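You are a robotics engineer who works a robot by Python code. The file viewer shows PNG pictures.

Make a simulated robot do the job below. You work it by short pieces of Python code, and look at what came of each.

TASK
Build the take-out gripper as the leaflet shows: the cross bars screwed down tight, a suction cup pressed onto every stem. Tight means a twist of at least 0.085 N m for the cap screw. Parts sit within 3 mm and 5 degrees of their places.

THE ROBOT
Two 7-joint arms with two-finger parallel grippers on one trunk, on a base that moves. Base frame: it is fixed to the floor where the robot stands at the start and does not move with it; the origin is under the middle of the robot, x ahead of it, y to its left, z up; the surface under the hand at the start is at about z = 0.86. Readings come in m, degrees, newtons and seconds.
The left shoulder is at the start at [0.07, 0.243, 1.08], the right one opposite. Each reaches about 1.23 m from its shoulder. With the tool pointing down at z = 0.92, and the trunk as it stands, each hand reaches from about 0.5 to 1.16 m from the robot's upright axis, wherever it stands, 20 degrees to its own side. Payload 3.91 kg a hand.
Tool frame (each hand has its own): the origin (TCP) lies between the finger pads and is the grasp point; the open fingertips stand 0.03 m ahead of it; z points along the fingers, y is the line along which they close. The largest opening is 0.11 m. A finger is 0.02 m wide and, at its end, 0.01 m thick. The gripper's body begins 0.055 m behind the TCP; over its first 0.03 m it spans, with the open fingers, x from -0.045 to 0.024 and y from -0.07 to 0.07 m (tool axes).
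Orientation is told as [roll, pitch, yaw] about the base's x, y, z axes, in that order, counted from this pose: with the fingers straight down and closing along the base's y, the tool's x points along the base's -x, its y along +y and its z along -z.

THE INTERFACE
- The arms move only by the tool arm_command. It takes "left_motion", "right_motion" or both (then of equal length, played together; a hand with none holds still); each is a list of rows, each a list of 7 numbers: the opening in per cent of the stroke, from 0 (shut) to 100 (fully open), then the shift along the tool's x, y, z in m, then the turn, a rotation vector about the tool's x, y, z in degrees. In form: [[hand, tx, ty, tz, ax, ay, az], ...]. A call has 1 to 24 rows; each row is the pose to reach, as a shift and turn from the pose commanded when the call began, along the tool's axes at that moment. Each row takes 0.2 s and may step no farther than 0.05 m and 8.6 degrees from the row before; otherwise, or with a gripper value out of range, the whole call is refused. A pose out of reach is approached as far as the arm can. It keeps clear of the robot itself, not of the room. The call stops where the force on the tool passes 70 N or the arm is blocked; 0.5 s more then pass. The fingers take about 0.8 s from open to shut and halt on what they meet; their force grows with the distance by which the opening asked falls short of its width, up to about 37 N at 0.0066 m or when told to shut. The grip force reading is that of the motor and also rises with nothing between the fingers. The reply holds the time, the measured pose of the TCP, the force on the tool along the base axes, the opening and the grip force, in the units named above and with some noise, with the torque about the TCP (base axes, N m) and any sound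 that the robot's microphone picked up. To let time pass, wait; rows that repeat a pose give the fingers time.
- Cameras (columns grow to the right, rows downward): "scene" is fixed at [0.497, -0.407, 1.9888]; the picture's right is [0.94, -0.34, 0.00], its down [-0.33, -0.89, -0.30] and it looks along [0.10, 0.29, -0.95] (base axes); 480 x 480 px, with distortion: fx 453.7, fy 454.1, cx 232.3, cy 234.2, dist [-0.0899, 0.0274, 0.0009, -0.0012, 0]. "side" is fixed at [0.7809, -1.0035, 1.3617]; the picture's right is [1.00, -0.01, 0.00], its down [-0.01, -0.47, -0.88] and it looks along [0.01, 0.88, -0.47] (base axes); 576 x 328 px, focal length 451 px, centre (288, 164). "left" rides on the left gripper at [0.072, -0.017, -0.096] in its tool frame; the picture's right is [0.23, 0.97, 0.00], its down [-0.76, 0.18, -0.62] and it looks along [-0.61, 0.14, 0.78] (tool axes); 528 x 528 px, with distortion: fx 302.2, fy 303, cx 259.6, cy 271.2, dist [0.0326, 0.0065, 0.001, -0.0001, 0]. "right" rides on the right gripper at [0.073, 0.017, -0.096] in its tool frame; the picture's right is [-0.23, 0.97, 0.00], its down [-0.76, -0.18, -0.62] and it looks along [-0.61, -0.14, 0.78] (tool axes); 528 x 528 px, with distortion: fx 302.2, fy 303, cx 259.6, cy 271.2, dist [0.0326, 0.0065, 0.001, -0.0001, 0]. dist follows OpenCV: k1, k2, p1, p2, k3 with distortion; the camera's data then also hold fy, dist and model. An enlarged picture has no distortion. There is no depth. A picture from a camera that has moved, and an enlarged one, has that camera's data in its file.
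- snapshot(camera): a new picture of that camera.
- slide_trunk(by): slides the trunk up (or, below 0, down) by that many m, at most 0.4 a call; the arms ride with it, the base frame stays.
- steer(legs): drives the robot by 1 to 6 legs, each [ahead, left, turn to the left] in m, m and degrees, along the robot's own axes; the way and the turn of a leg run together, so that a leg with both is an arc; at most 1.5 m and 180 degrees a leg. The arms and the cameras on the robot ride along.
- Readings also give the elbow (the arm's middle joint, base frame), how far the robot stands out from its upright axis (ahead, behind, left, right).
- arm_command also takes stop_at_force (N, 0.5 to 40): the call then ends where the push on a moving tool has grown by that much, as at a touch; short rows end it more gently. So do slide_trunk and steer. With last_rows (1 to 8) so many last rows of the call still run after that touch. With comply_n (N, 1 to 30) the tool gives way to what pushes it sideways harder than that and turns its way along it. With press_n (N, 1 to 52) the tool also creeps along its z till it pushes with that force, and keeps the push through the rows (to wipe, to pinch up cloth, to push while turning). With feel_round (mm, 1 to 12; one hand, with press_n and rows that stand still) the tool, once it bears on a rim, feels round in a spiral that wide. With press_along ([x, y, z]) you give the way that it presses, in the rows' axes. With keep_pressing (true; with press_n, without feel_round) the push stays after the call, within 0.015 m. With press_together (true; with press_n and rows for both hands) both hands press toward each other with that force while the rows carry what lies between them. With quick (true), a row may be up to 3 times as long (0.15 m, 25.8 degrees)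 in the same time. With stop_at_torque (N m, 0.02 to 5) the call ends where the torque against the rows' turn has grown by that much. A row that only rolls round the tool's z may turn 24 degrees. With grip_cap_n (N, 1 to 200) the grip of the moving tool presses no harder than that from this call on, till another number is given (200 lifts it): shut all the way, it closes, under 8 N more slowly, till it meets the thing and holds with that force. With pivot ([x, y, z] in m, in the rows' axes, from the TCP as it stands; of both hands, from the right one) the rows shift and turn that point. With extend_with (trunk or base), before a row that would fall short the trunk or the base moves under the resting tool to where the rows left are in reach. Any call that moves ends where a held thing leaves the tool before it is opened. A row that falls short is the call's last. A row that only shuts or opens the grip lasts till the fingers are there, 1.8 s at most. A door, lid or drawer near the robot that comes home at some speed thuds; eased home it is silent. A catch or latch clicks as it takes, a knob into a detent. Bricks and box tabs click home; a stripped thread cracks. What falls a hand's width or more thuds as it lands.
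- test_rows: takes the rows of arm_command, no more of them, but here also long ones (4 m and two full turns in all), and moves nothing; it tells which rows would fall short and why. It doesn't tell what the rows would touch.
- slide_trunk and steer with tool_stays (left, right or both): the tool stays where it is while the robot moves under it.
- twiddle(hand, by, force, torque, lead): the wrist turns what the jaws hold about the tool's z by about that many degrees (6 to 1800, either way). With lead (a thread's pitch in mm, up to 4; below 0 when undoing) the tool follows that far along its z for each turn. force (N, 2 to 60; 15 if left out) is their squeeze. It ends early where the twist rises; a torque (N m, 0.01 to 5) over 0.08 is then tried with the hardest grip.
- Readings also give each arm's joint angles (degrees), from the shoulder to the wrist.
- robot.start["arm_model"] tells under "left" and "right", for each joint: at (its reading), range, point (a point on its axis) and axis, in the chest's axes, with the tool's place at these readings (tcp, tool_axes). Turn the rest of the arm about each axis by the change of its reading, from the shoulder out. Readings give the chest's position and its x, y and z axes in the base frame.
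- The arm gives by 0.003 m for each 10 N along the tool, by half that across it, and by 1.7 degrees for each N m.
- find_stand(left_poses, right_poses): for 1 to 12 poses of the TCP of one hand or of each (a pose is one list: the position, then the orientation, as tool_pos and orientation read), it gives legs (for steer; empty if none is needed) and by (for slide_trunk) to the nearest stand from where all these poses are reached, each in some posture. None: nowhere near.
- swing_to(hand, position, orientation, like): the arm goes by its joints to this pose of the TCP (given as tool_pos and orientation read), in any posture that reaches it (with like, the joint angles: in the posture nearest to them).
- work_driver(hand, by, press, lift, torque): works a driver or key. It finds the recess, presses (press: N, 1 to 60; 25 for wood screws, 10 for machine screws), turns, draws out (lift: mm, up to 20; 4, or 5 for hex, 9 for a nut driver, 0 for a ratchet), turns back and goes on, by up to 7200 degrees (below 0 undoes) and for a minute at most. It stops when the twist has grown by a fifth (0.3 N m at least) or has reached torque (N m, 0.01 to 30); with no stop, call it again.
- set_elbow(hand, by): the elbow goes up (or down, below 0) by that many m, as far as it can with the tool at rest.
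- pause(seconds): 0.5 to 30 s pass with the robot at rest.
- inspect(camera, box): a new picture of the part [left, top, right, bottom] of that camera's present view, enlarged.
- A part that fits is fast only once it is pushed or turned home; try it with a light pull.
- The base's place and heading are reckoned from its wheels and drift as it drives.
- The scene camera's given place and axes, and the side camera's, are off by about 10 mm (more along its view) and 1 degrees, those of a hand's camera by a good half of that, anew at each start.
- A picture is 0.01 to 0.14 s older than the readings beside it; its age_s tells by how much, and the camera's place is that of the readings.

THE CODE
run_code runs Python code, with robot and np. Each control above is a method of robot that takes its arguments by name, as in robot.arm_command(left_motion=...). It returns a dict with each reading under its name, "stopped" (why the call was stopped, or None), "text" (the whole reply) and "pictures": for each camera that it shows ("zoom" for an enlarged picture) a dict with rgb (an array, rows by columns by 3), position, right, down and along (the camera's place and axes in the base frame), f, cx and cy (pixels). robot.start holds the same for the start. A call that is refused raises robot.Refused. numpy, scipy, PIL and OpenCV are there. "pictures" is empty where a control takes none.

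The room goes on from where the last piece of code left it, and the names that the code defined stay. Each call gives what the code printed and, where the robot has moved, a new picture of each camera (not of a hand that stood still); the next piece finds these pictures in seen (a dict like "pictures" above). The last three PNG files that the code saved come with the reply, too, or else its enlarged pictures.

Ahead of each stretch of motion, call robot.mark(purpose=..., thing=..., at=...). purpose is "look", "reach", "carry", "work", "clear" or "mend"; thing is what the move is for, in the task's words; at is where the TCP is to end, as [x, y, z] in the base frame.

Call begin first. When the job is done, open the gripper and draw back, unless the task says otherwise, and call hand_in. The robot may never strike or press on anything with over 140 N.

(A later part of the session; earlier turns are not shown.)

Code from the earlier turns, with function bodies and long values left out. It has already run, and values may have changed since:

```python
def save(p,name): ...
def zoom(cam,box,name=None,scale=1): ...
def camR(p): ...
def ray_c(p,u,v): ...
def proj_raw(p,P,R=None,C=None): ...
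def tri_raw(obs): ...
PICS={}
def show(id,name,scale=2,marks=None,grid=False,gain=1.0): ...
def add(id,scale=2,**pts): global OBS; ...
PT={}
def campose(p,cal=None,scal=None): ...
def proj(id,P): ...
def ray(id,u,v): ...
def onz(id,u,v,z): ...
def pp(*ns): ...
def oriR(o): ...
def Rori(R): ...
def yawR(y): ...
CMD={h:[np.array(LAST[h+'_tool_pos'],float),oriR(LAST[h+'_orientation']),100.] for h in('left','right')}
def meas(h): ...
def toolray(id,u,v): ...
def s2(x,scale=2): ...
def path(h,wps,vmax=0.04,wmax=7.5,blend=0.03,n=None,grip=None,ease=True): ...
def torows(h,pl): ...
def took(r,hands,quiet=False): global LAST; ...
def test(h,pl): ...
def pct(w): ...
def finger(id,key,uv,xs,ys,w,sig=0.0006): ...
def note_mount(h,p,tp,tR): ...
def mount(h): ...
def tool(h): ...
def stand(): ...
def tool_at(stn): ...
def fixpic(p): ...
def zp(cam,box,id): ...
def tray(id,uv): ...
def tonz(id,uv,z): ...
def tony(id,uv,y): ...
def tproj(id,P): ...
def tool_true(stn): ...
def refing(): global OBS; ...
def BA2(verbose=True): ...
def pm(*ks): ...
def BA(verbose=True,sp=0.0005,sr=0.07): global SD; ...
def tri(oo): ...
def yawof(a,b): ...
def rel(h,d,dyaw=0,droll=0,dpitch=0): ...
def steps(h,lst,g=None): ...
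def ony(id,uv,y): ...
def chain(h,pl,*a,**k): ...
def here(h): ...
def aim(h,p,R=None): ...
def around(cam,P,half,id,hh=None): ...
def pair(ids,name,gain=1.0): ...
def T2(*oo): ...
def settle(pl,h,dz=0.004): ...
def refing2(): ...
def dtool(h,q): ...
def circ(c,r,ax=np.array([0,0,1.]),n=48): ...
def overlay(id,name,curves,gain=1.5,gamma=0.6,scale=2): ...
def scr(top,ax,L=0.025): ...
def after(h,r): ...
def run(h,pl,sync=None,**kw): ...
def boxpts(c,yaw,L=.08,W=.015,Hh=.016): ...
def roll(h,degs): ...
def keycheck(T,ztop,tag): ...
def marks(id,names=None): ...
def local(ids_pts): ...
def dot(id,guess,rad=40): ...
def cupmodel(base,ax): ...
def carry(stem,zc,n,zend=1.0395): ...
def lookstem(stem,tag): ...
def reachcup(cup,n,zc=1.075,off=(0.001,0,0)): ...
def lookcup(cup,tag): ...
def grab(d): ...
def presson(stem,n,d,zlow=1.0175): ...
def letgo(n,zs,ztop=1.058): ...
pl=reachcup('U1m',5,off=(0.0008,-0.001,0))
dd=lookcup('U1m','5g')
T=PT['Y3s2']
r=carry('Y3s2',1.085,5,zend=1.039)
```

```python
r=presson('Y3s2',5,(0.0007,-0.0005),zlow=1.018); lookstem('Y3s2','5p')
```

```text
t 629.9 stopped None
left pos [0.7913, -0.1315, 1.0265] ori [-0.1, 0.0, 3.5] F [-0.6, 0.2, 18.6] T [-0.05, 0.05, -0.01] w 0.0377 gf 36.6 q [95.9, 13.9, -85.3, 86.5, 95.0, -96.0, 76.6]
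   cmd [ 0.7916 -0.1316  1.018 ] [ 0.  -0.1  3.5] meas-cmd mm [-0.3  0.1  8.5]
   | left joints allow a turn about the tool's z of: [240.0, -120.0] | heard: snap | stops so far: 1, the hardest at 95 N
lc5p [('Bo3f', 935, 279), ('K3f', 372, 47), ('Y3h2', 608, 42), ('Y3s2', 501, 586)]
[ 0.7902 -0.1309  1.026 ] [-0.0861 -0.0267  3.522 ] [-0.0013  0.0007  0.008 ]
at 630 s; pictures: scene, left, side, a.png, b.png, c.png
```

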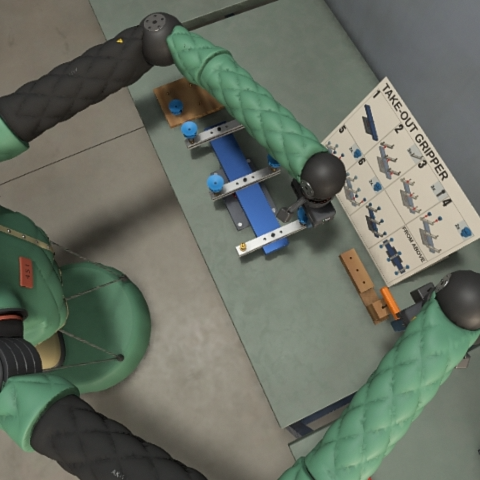

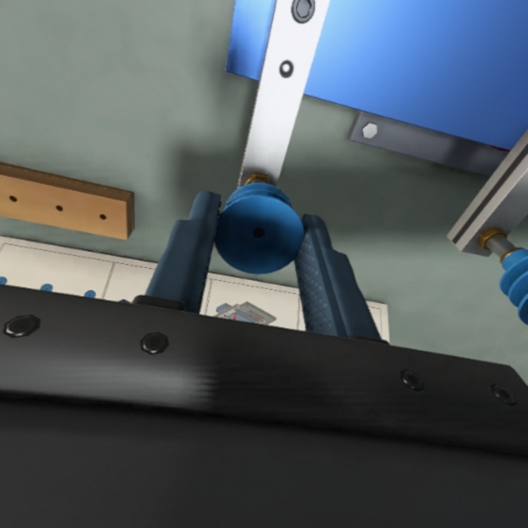

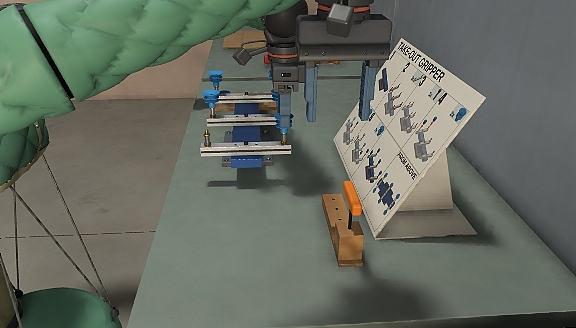

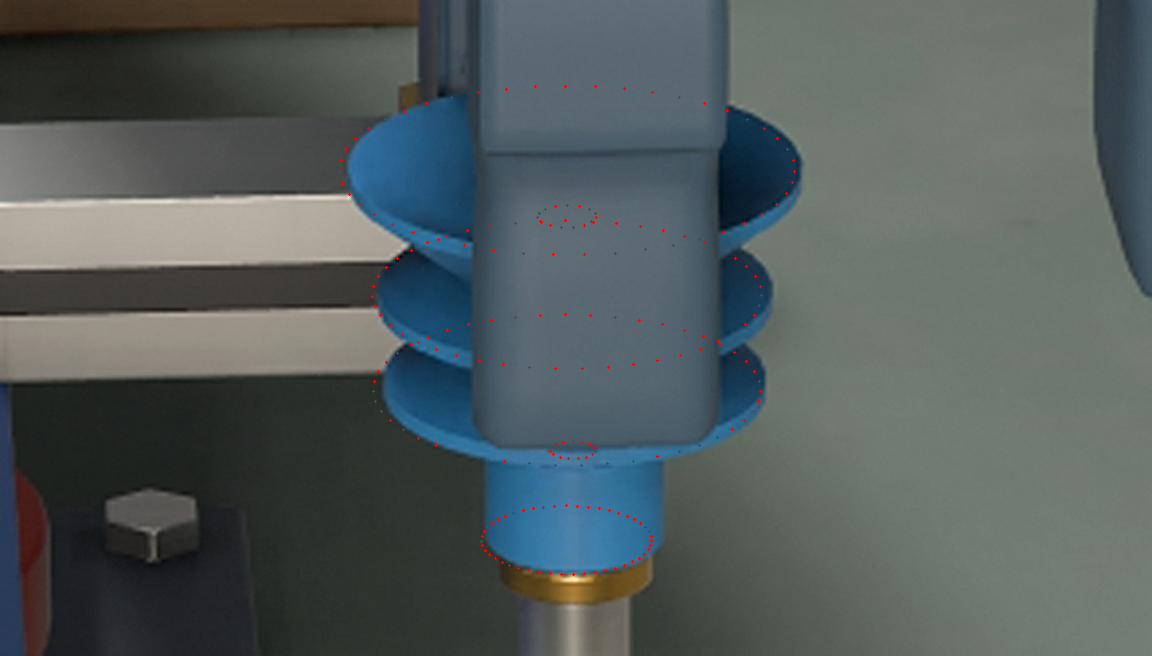

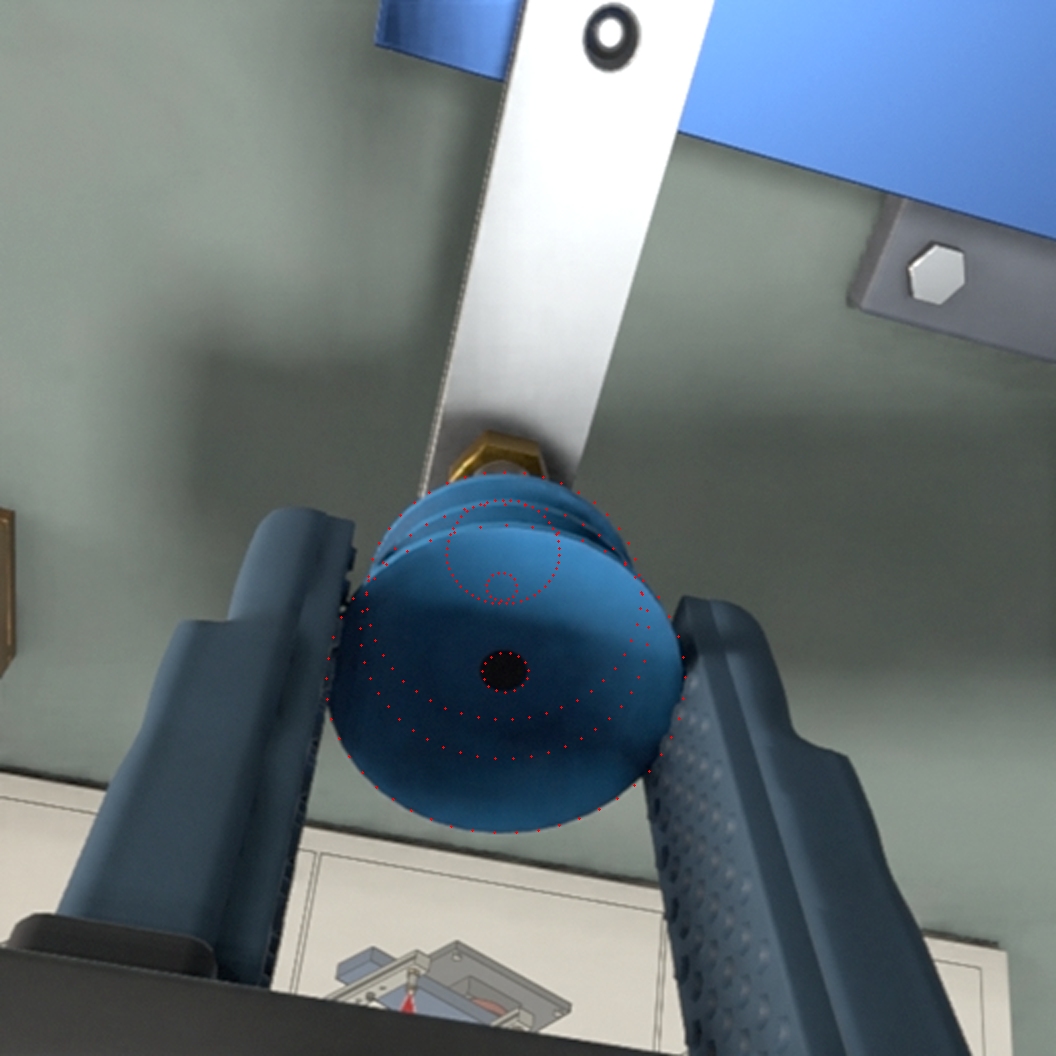

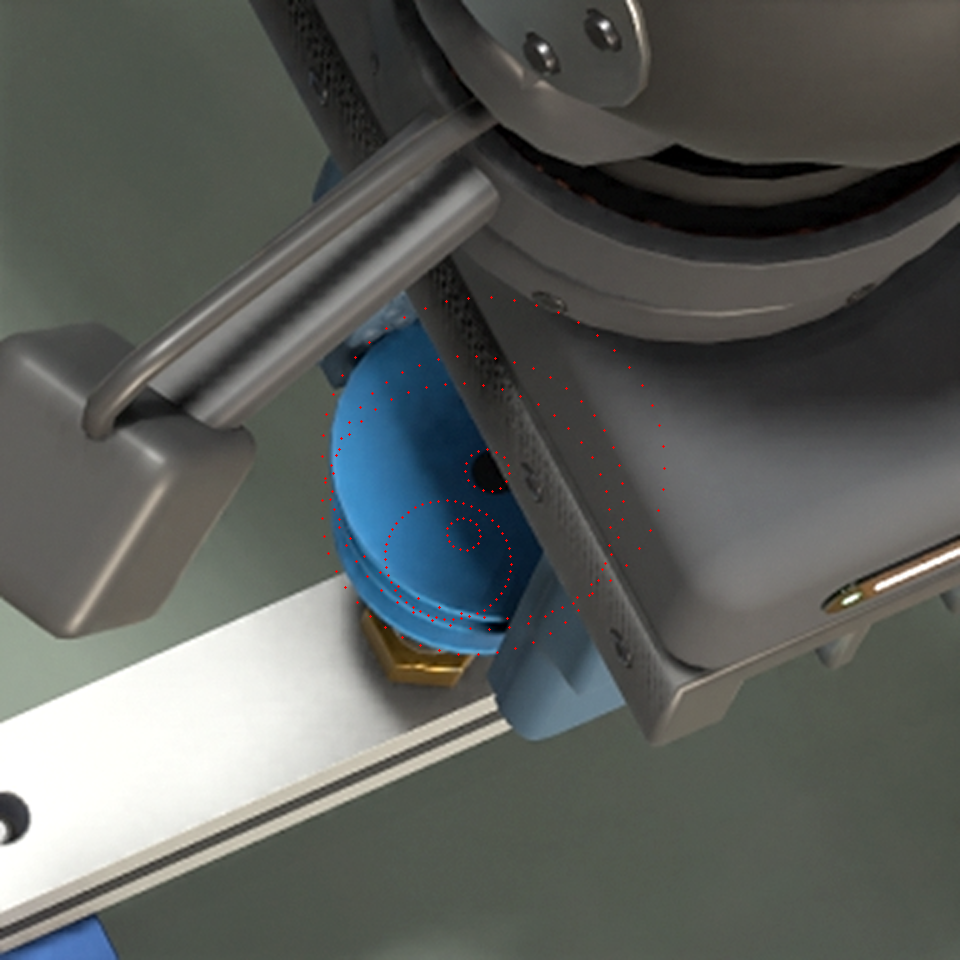

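```python
r=letgo(5,1.0255)
pl=reachcup('U1n',6,off=(0.0018,-0.0003,0))
print(np.round([p[0] for p in pl],3))
r=run('left',pl); stand(); dd=lookcup('U1n','6')
```

```text
t 631.6 stopped None
left pos [0.7916, -0.131, 1.0586] ori [0.0, 0.1, 3.5] F [0.2, 0.0, 0.4] T [0.01, -0.01, 0.0] w 0.0518 gf 0.0 q [98.5, 13.8, -84.7, 86.0, 97.3, -97.5, 76.5]
   cmd [ 0.7916 -0.1316  1.058 ] [ 0.  -0.1  3.5] meas-cmd mm [0.  0.6 0.6]
   | left joints allow a turn about the tool's z of: [240.0, -100.0] | stops so far: 1, the hardest at 95 N
[[ 0.787 -0.119  1.064]
 [ 0.776 -0.092  1.073]
 [ 0.763 -0.057  1.075]
 [ 0.749 -0.022  1.075]
 [ 0.735  0.013  1.075]
 [ 0.722  0.048  1.075]
 [ 0.708  0.083  1.075]
 [ 0.694  0.118  1.075]
 [ 0.681  0.153  1.075]
 [ 0.667  0.188  1.075]
 [ 0.654  0.222  1.075]
 [ 0.64   0.257  1.075]
 [ 0.627  0.291  1.067]
 [ 0.617  0.316  1.042]
 [ 0.614  0.323  1.006]
 [ 0.614  0.324  0.968]
 [ 0.614  0.324  0.944]
 [ 0.614  0.324  0.932]
 [ 0.614  0.324  0.924]
 [ 0.614  0.324  0.92 ]]
t 636.6 stopped None
left pos [0.6148, 0.3239, 0.9217] ori [-0.1, 0.1, 3.5] F [0.5, 0.1, 0.0] T [0.0, 0.01, -0.01] w 0.0518 gf 0.1 q [86.2, 67.6, -83.9, 125.8, 90.0, -92.6, 61.6]
   cmd [0.6142 0.3235 0.9205] [ 0.  -0.1  3.5] meas-cmd mm [0.6 0.4 1.2]
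   | left joints allow a turn about the tool's z of: [230.0, -110.0] | stops so far: 1, the hardest at 95 N
dot [498.4839 653.7118] cup [0.6126 0.3231 0.9018] tool [0.6146 0.3245 0.922 ] [-0.0992  0.0438  3.4664] cup-tool mm [-2.  -1.4 -0. ]
lu6 [('U1m', 394, 1053), ('U1n', 505, 654)]
at 637 s; pictures: scene, left, side, b.png
```

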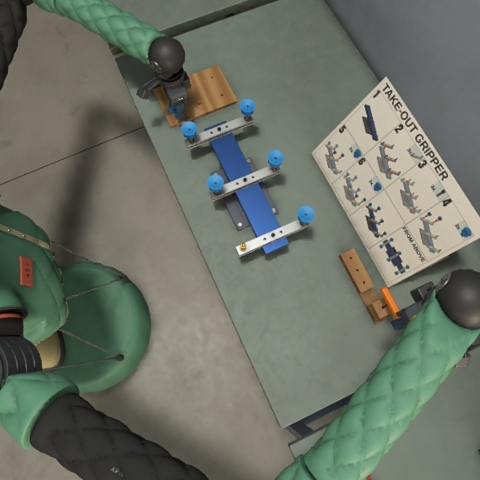

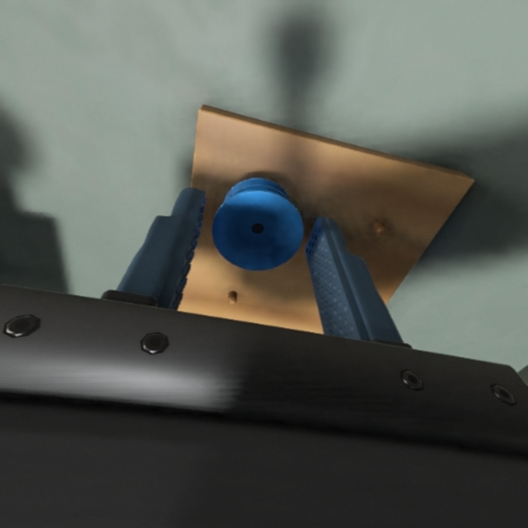

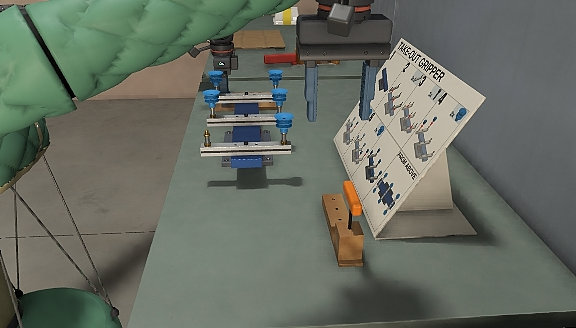

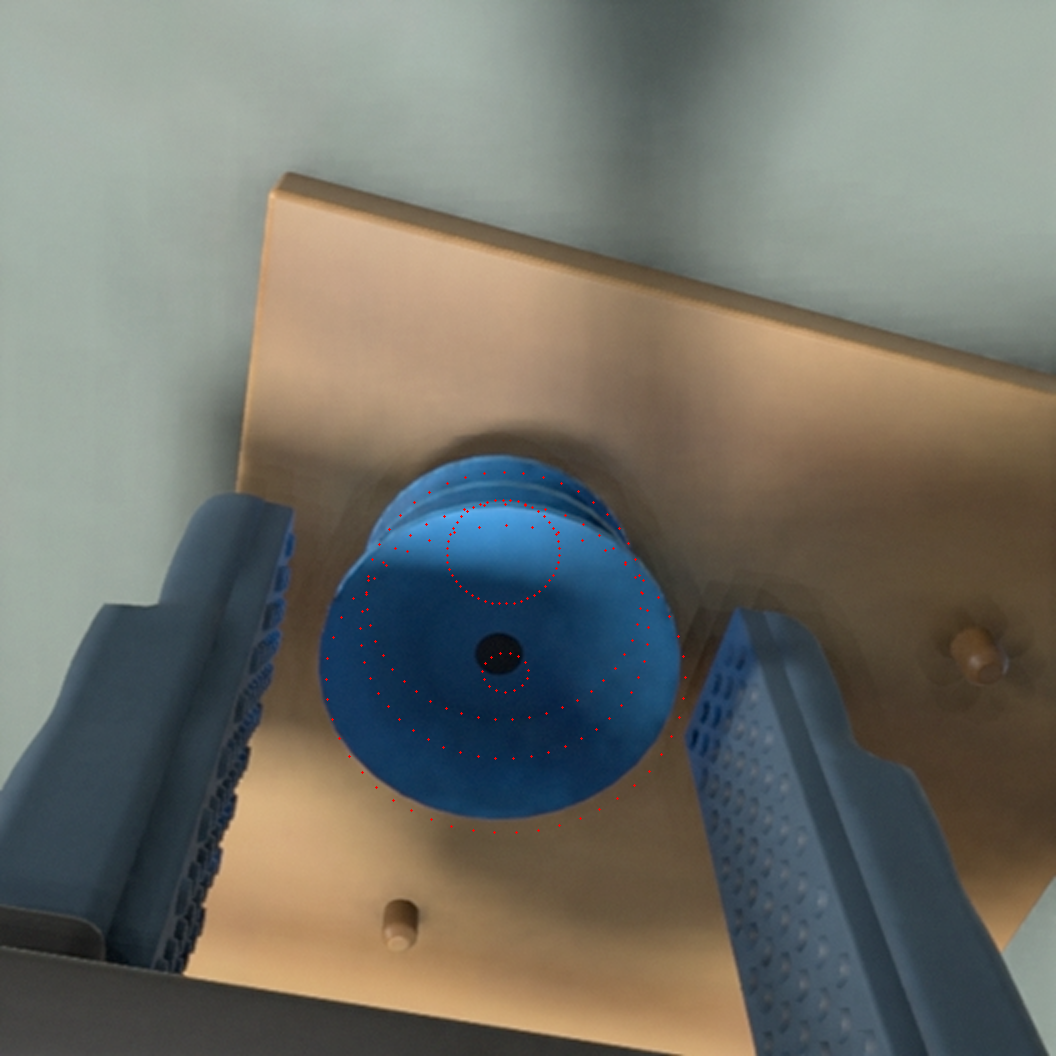

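```python
r=grab([-0.001,-0.0006,-0.0003]); dd=lookcup('U1n','6g')
assert 0.036<r['left_width']<0.040 and np.abs(dd).max()<0.0018
OFFL=np.array([0.0009-dd[0],0.0,-0.0005])
T=PT['Y3s0']
test('left',[(np.array([T[0],T[1],1.085]),CMD['left'][1],0),(np.array([T[0],T[1],1.017]),CMD['left'][1],0)])
r=carry('Y3s0',1.085,6,zend=1.039); lookstem('Y3s0','6')
```

```text
t 637.7 stopped None
left pos [0.613, 0.3242, 0.9223] ori [-0.1, 0.2, 3.5] F [0.5, -0.7, 0.9] T [-0.03, -0.02, -0.01] w 0.0378 gf 36.8 q [86.1, 67.6, -83.8, 125.9, 90.1, -92.7, 61.7]
   cmd [0.6132 0.3229 0.9202] [ 0.  -0.1  3.5] meas-cmd mm [-0.2  1.3  2.1]
   | left joints allow a turn about the tool's z of: [230.0, -110.0] | stops so far: 1, the hardest at 95 N
dot [505.5178 664.0471] cup [0.6119 0.3239 0.9018] tool [0.6129 0.3242 0.922 ] [-0.0944  0.1507  3.5037] cup-tool mm [-1.  -0.2 -0. ]
lu6g [('U1n', 503, 667), ('U2n', 1053, 781)]
2 every row is in reach
t 643.2 stopped None
left pos [0.6306, -0.142, 1.04] ori [0.0, -0.1, 3.6] F [0.4, 0.6, -0.5] T [0.0, 0.02, -0.02] w 0.0378 gf 36.3 q [98.9, 16.4, -85.0, 106.8, 99.7, -94.6, 94.6]
   cmd [ 0.633  -0.1412  1.0385] [ 0.  -0.1  3.5] meas-cmd mm [-2.4 -0.8  1.5]
   | left joints allow a turn about the tool's z of: [260.0, -80.0] | stops so far: 1, the hardest at 95 N
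lc6 [('Bo3f', 670, 844), ('Bo3n', 804, 532), ('K3f', 261, 851), ('K3n', 297, 607), ('Y3h0', 431, 734), ('Y3h2', 390, 901), ('Y3m', 410, 841), ('Y3s0', 508, 537)]
[ 0.6314 -0.1419  1.0397] [ 0.0214 -0.0898  3.4982] [-0.0016 -0.0007  0.0012]
at 643 s; pictures: scene, left, side, a.png, b.png, c.png
```

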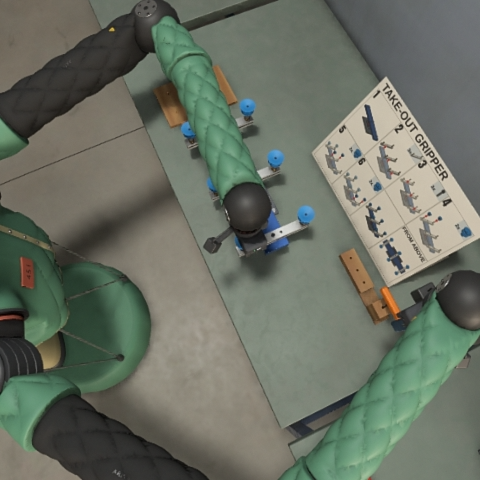

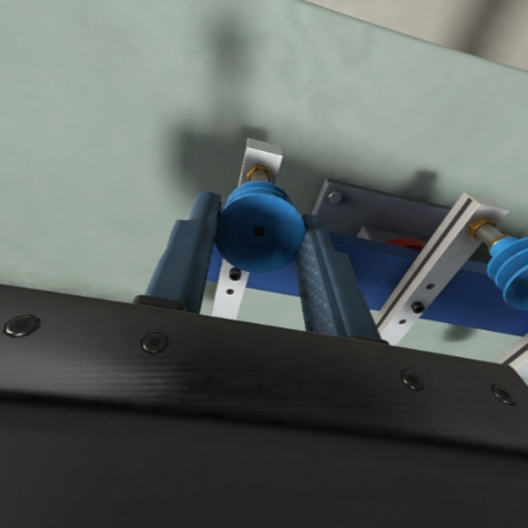

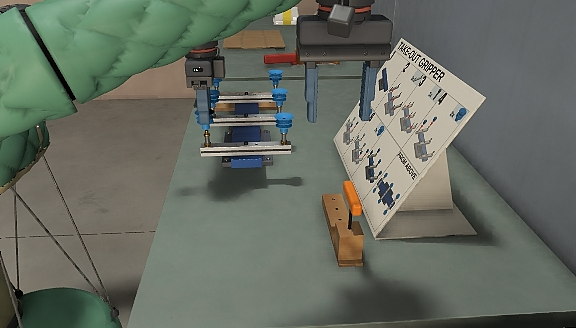

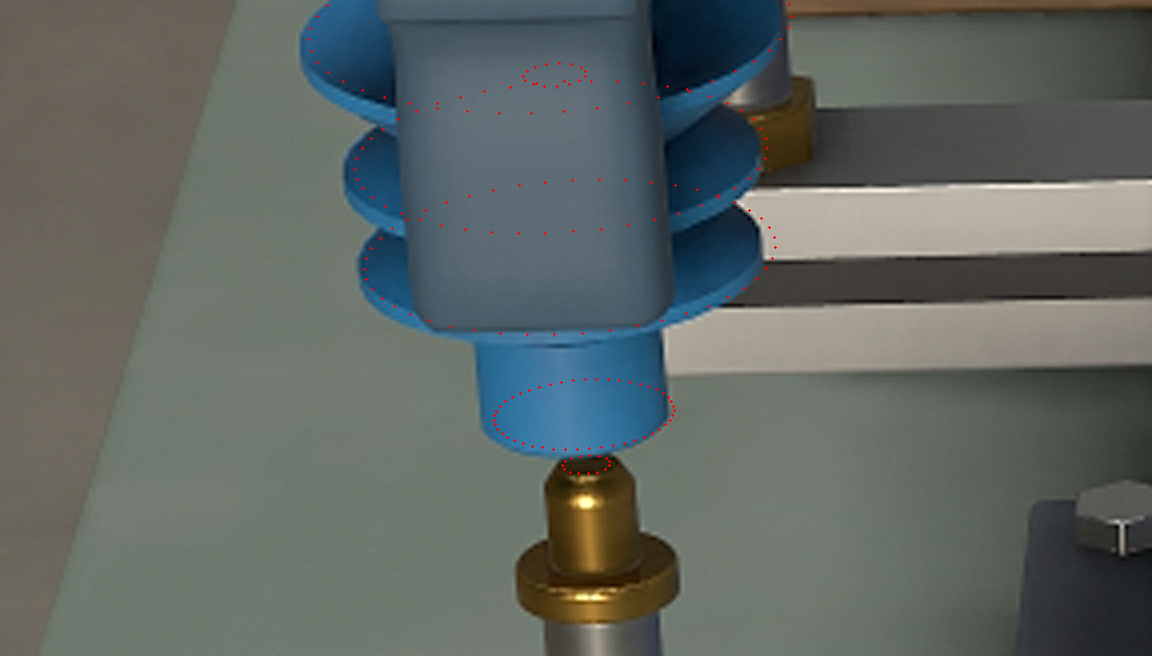

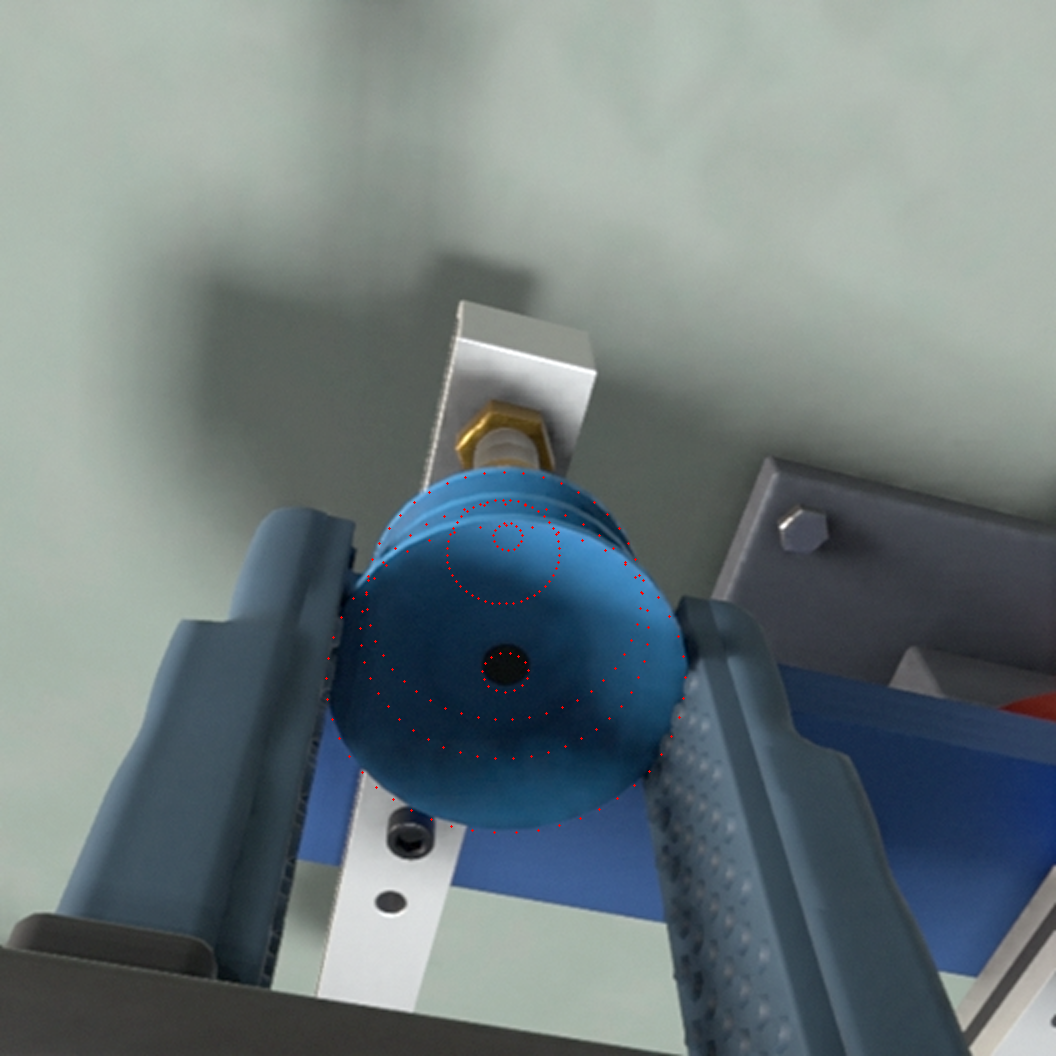

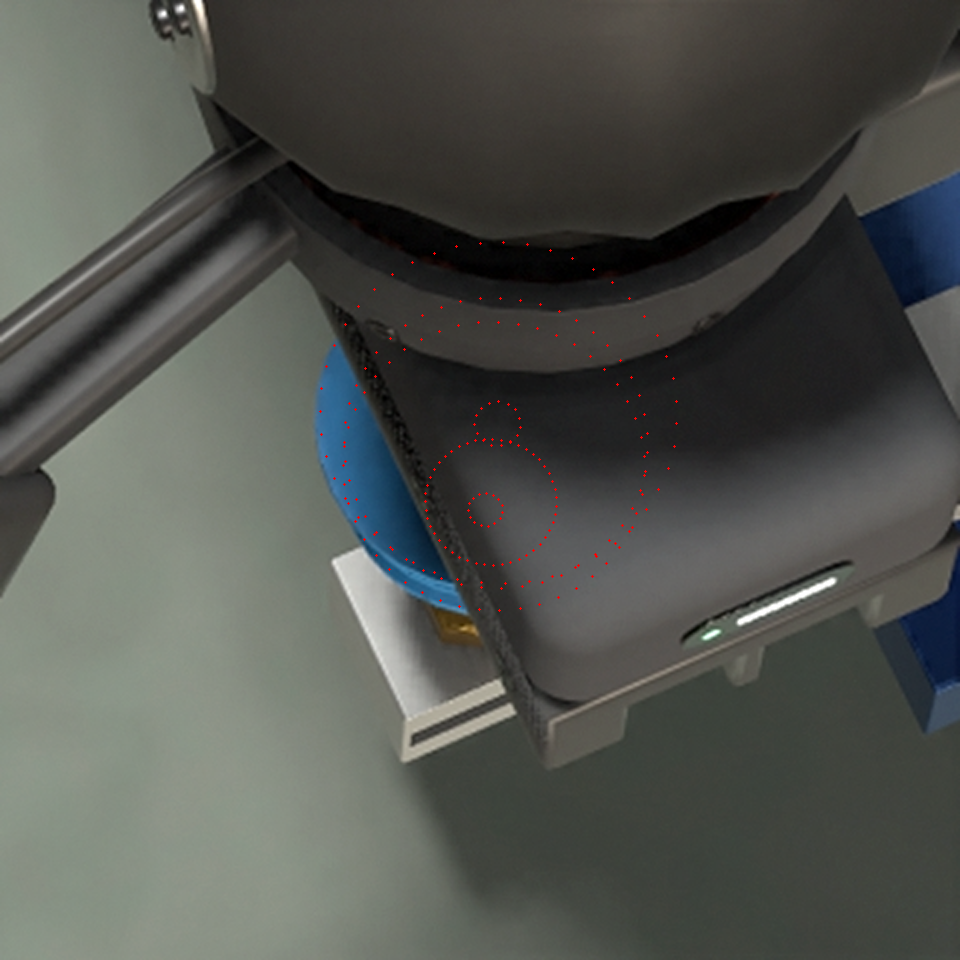

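```python
r=presson('Y3s0',6,(0.0002,0.0002),zlow=1.018); lookstem('Y3s0','6p')
```

```text
t 645.6 stopped None
left pos [0.6318, -0.1402, 1.0262] ori [-0.2, -0.2, 3.5] F [2.2, -3.2, 18.3] T [-0.09, 0.0, -0.03] w 0.0378 gf 36.7 q [97.8, 16.6, -85.5, 107.1, 98.6, -93.9, 94.5]
   cmd [ 0.6332 -0.141   1.018 ] [ 0.  -0.1  3.5] meas-cmd mm [-1.4  0.8  8.2]
   | left joints allow a turn about the tool's z of: [260.0, -80.0] | heard: snap | stops so far: 1, the hardest at 95 N
lc6p [('Bo3f', 674, 871), ('Bo3n', 814, 553), ('K3f', 247, 885), ('K3n', 283, 636), ('Y3h0', 424, 770), ('Y3h2', 381, 941), ('Y3m', 401, 881), ('Y3s0', 501, 574)]
[ 0.632  -0.1404  1.0264] [-0.2168 -0.1878  3.5081] [-0.0013  0.0005  0.0084]
at 646 s; pictures: scene, left, side, a.png, b.png, c.png
```

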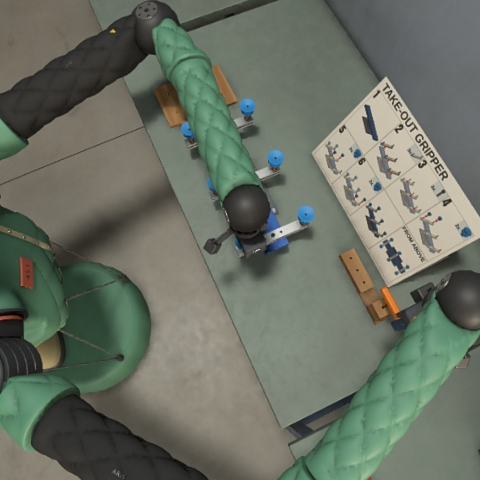

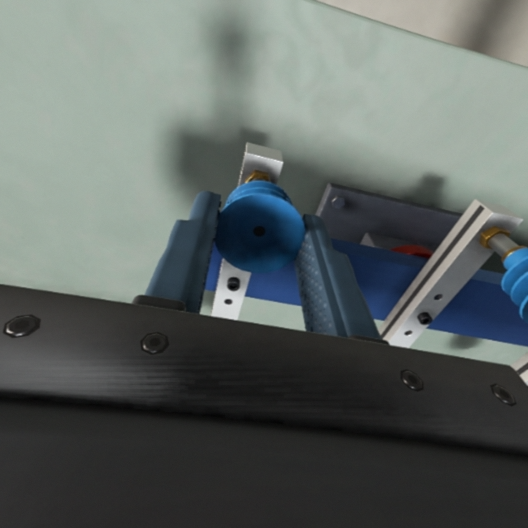

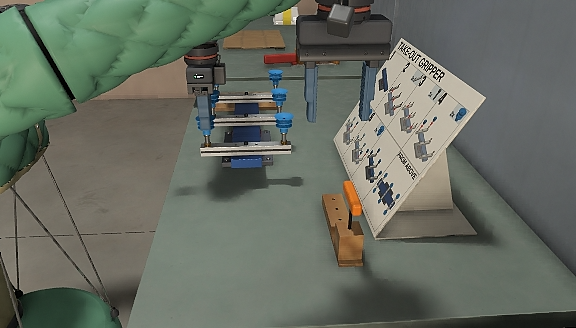

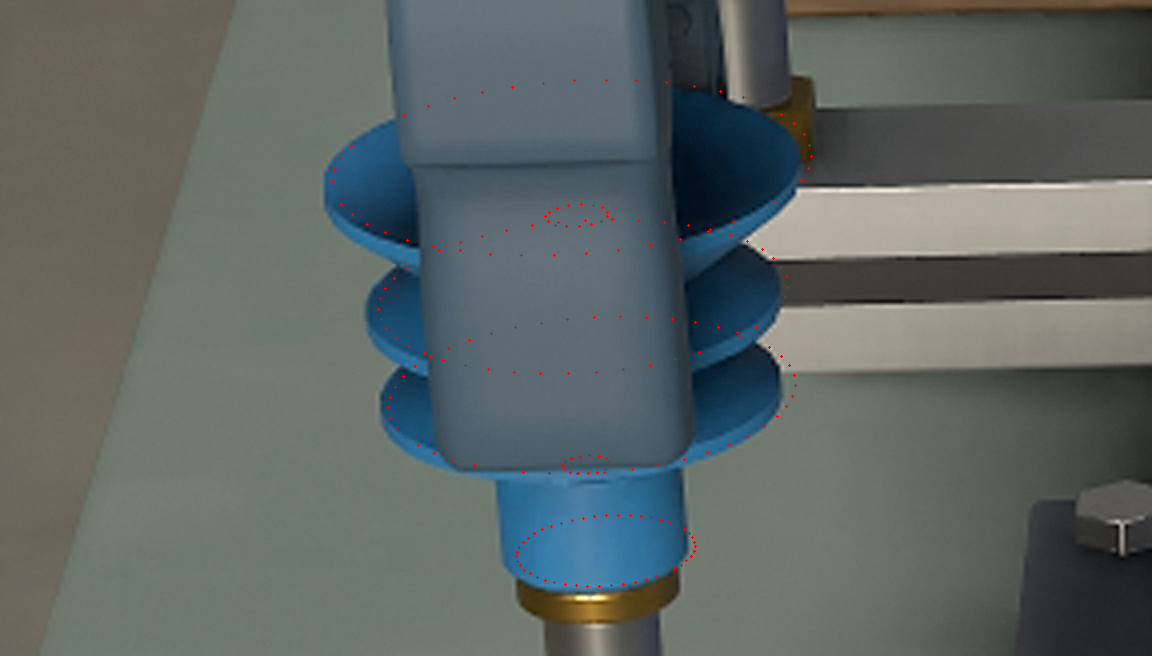

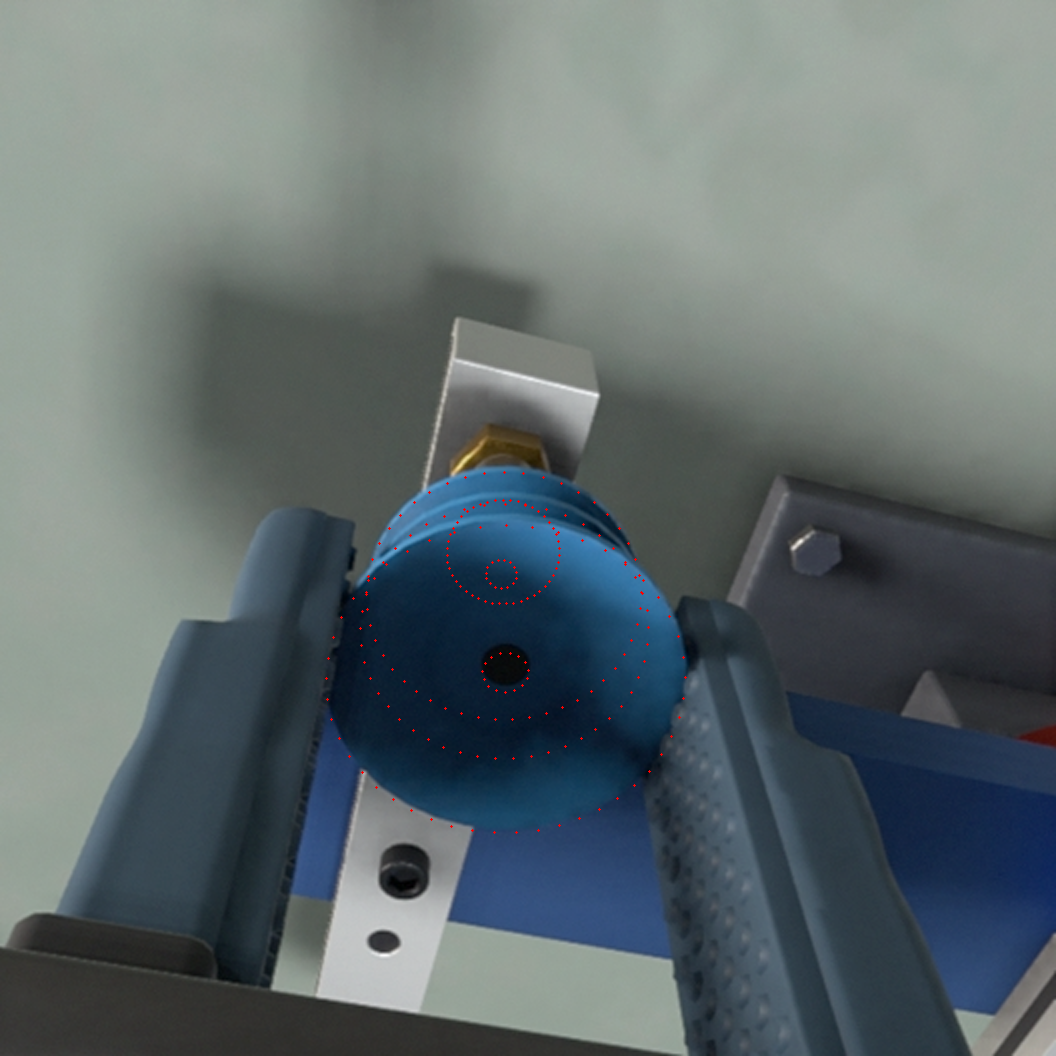

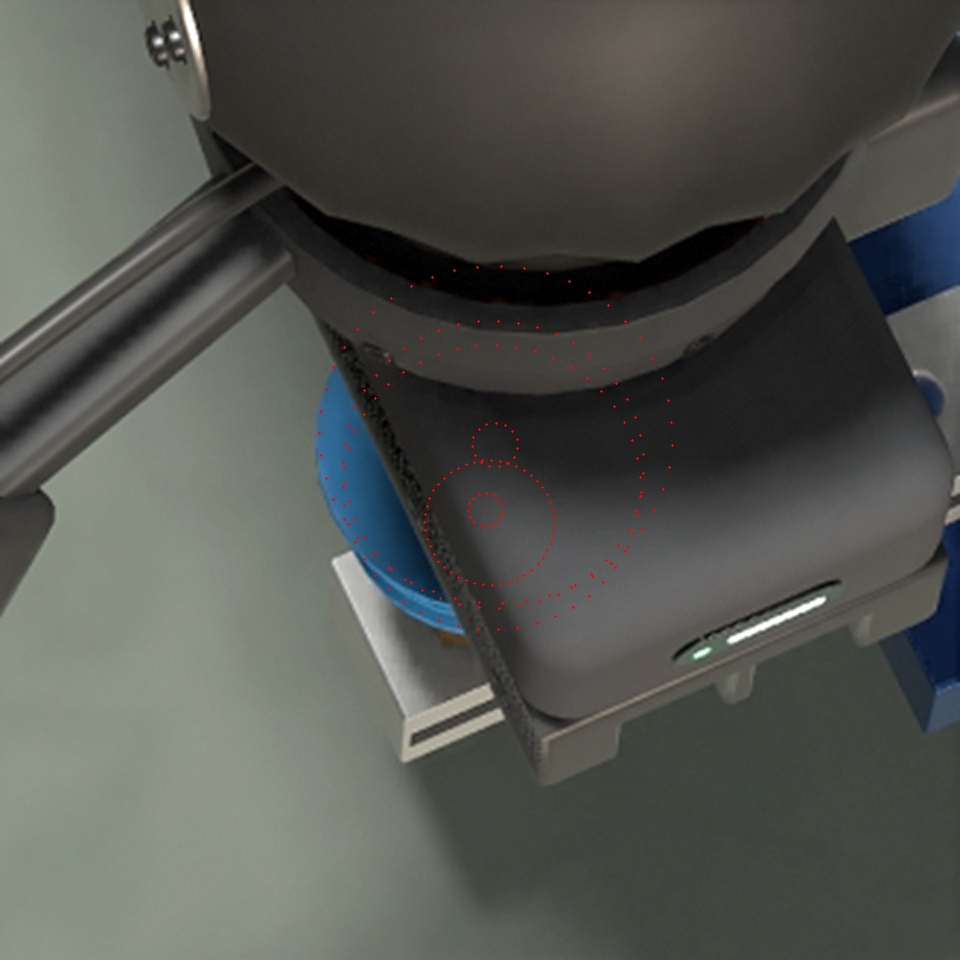

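```python
c=CMD['left'][0].copy(); E=[0.56,0.2,1.17]
robot.mark(purpose='clear',thing='finished take-out gripper',at=E)
dz=1.0255-c[2]
pl=steps('left',[[0,0,dz]])+steps('left',[[0,0,dz]],g=pct(0.052))
pl=chain('left',pl,[([c[0],c[1],1.11],None,0.035),(E,None)],vmax=0.04,grip=(pct(0.08),0.2,0.7))
print(np.round([np.r_[p[0],p[2]] for p in pl],3)); test('left',pl)
r=run('left',pl); stand()
zp('side',[185,55,315,185],'fin_side'); zp('scene',[165,85,335,270],'fin_scene')
cs=[]
for s in ['Y1s0','Y1s2','Y2s0','Y2s2','Y3s0','Y3s2']:
    cs+=cupmodel(PT[s]-[0,0,0.009],np.array([0,0,1.]))
overlay('fin_side','a.png',cs,gain=1.1,gamma=.9); overlay('fin_scene','b.png',cs,gain=1.1,gamma=.9)
```

```text
[[ 0.633 -0.141  1.026  0.   ]
 [ 0.633 -0.141  1.026 47.273]
 [ 0.633 -0.141  1.041 47.273]
 [ 0.633 -0.141  1.072 47.273]
 [ 0.631 -0.129  1.106 48.839]
 [ 0.623 -0.094  1.118 52.755]
 [ 0.615 -0.057  1.125 56.671]
 [ 0.607 -0.02   1.131 60.587]
 [ 0.599  0.017  1.138 64.503]
 [ 0.591  0.054  1.144 68.42 ]
 [ 0.583  0.091  1.151 72.336]
 [ 0.575  0.128  1.157 72.727]
 [ 0.568  0.165  1.164 72.727]
 [ 0.562  0.189  1.168 72.727]
 [ 0.56   0.2    1.17  72.727]]
15 every row is in reach
t 649.3 stopped None
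left pos [0.5588, 0.2009, 1.1707] ori [-0.2, -0.1, 3.3] F [0.1, 0.2, 0.5] T [-0.04, 0.0, 0.02] w 0.0798 gf 0.0 q [108.8, 53.8, -78.0, 125.1, 114.8, -104.8, 79.1]
   cmd [0.56 0.2  1.17] [ 0.  -0.1  3.5] meas-cmd mm [-1.2  0.9  0.7]
   | left joints allow a turn about the tool's z of: [250.0, -100.0] | stops so far: 1, the hardest at 95 N
at 649 s; pictures: scene, left, side, a.png, b.png
```

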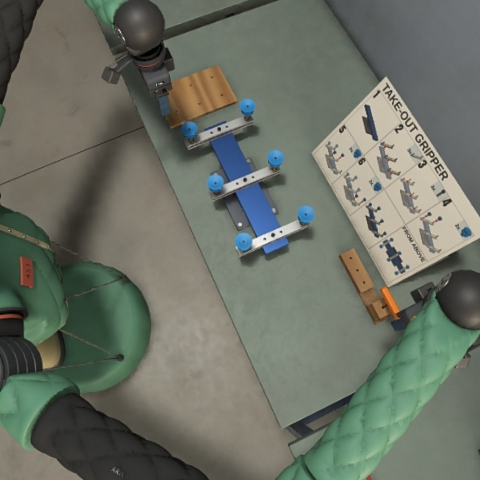

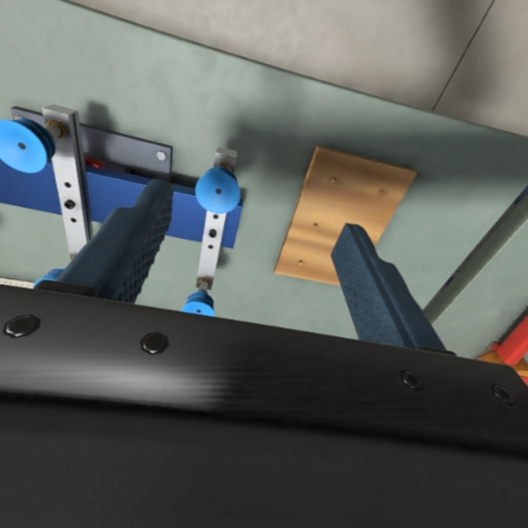

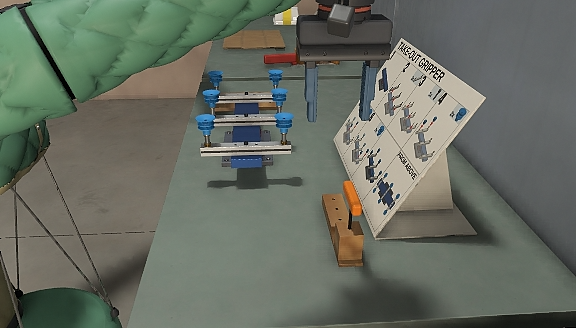

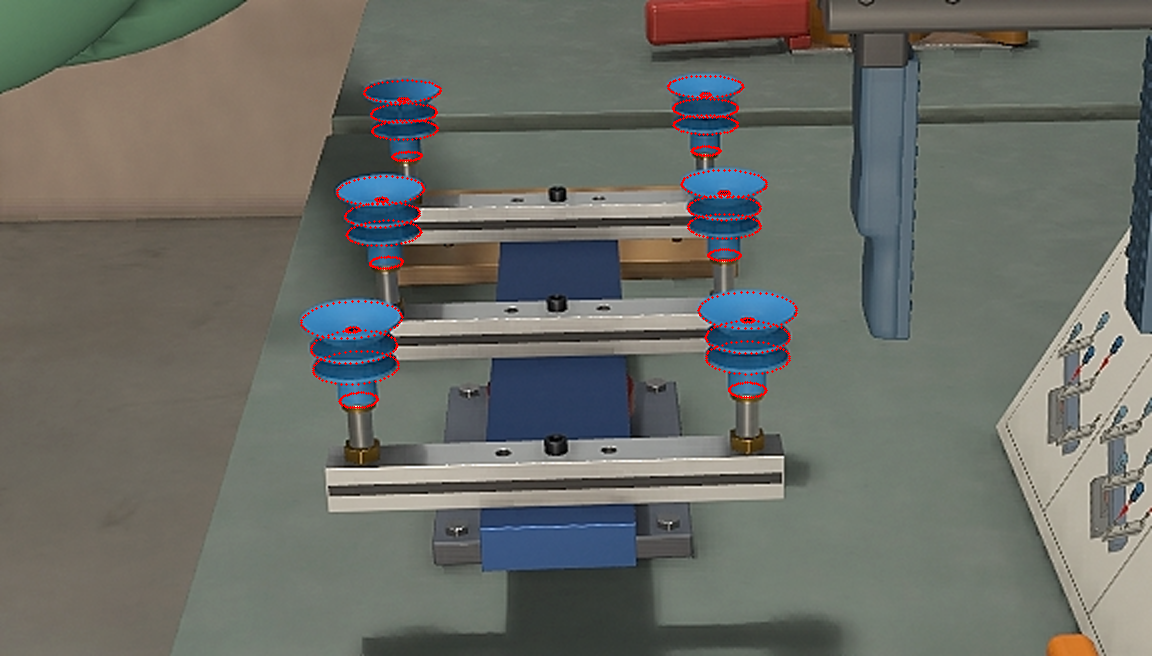

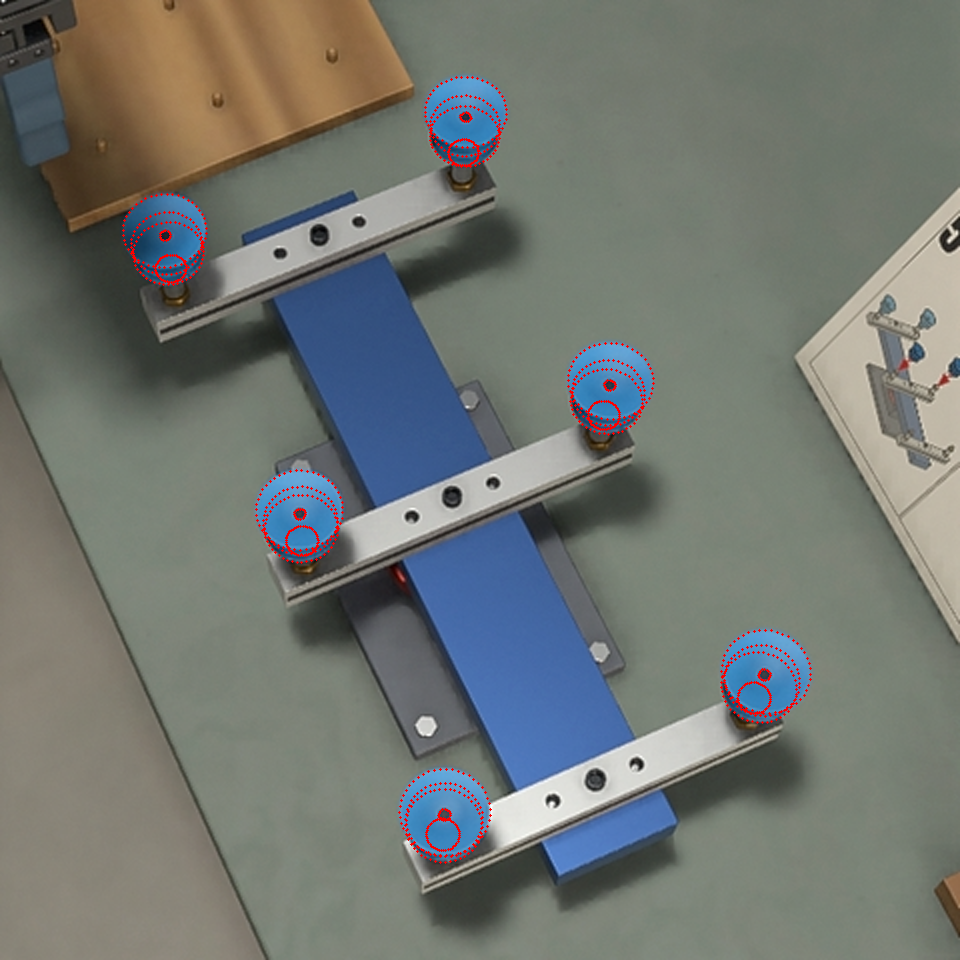

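```python
from PIL import Image
tiles=[]
for s in ['Y1s0','Y1s2','Y2s0','Y2s2','Y3s0','Y3s2']:
    around('side',PT[s]+[0,0,0.002],24,'f'+s)
    overlay('f'+s,'t.png',cupmodel(PT[s]-[0,0,0.009],np.array([0,0,1.])),gain=1.1,gamma=.9)
    im=Image.open('t.png').convert('RGB'); w,h=im.size; tiles.append(im.crop((w//2-290,0,w//2+290,h)).resize((400,452)))
M=Image.new('RGB',(1200,904))
for k,t in enumerate(tiles): M.paste(t,((k//2)*400,(k%2)*452))
M.save('a.png')
zp('scene',[305,70,480,330],'fleaf'); show('fleaf','t2.png',1.1); Image.open('t2.png').resize((1000,1000)).save('b.png')
tiles=[]
for s in ['Y1m','Y2m','Y3m']:
    around('side',PT[s]-[0,0,0.008],24,'f'+s); im=Image.fromarray(np.asarray(PICS['f'+s]['rgb']).astype('uint8')); tiles.append(im.resize((576,328)))
zp('side',[300,170,400,275],'fkey'); tiles.append(Image.fromarray(np.asarray(PICS['fkey']['rgb']).astype('uint8')).resize((576,328)))
M=Image.new('RGB',(1152,656))
for k,t in enumerate(tiles): M.paste(t,((k%2)*576,(k//2)*328))
M.save('c.png')
import os
for f in ('t.png','t2.png'): os.remove(f)
```

```text
at 649 s; pictures: a.png, b.png, c.png
```

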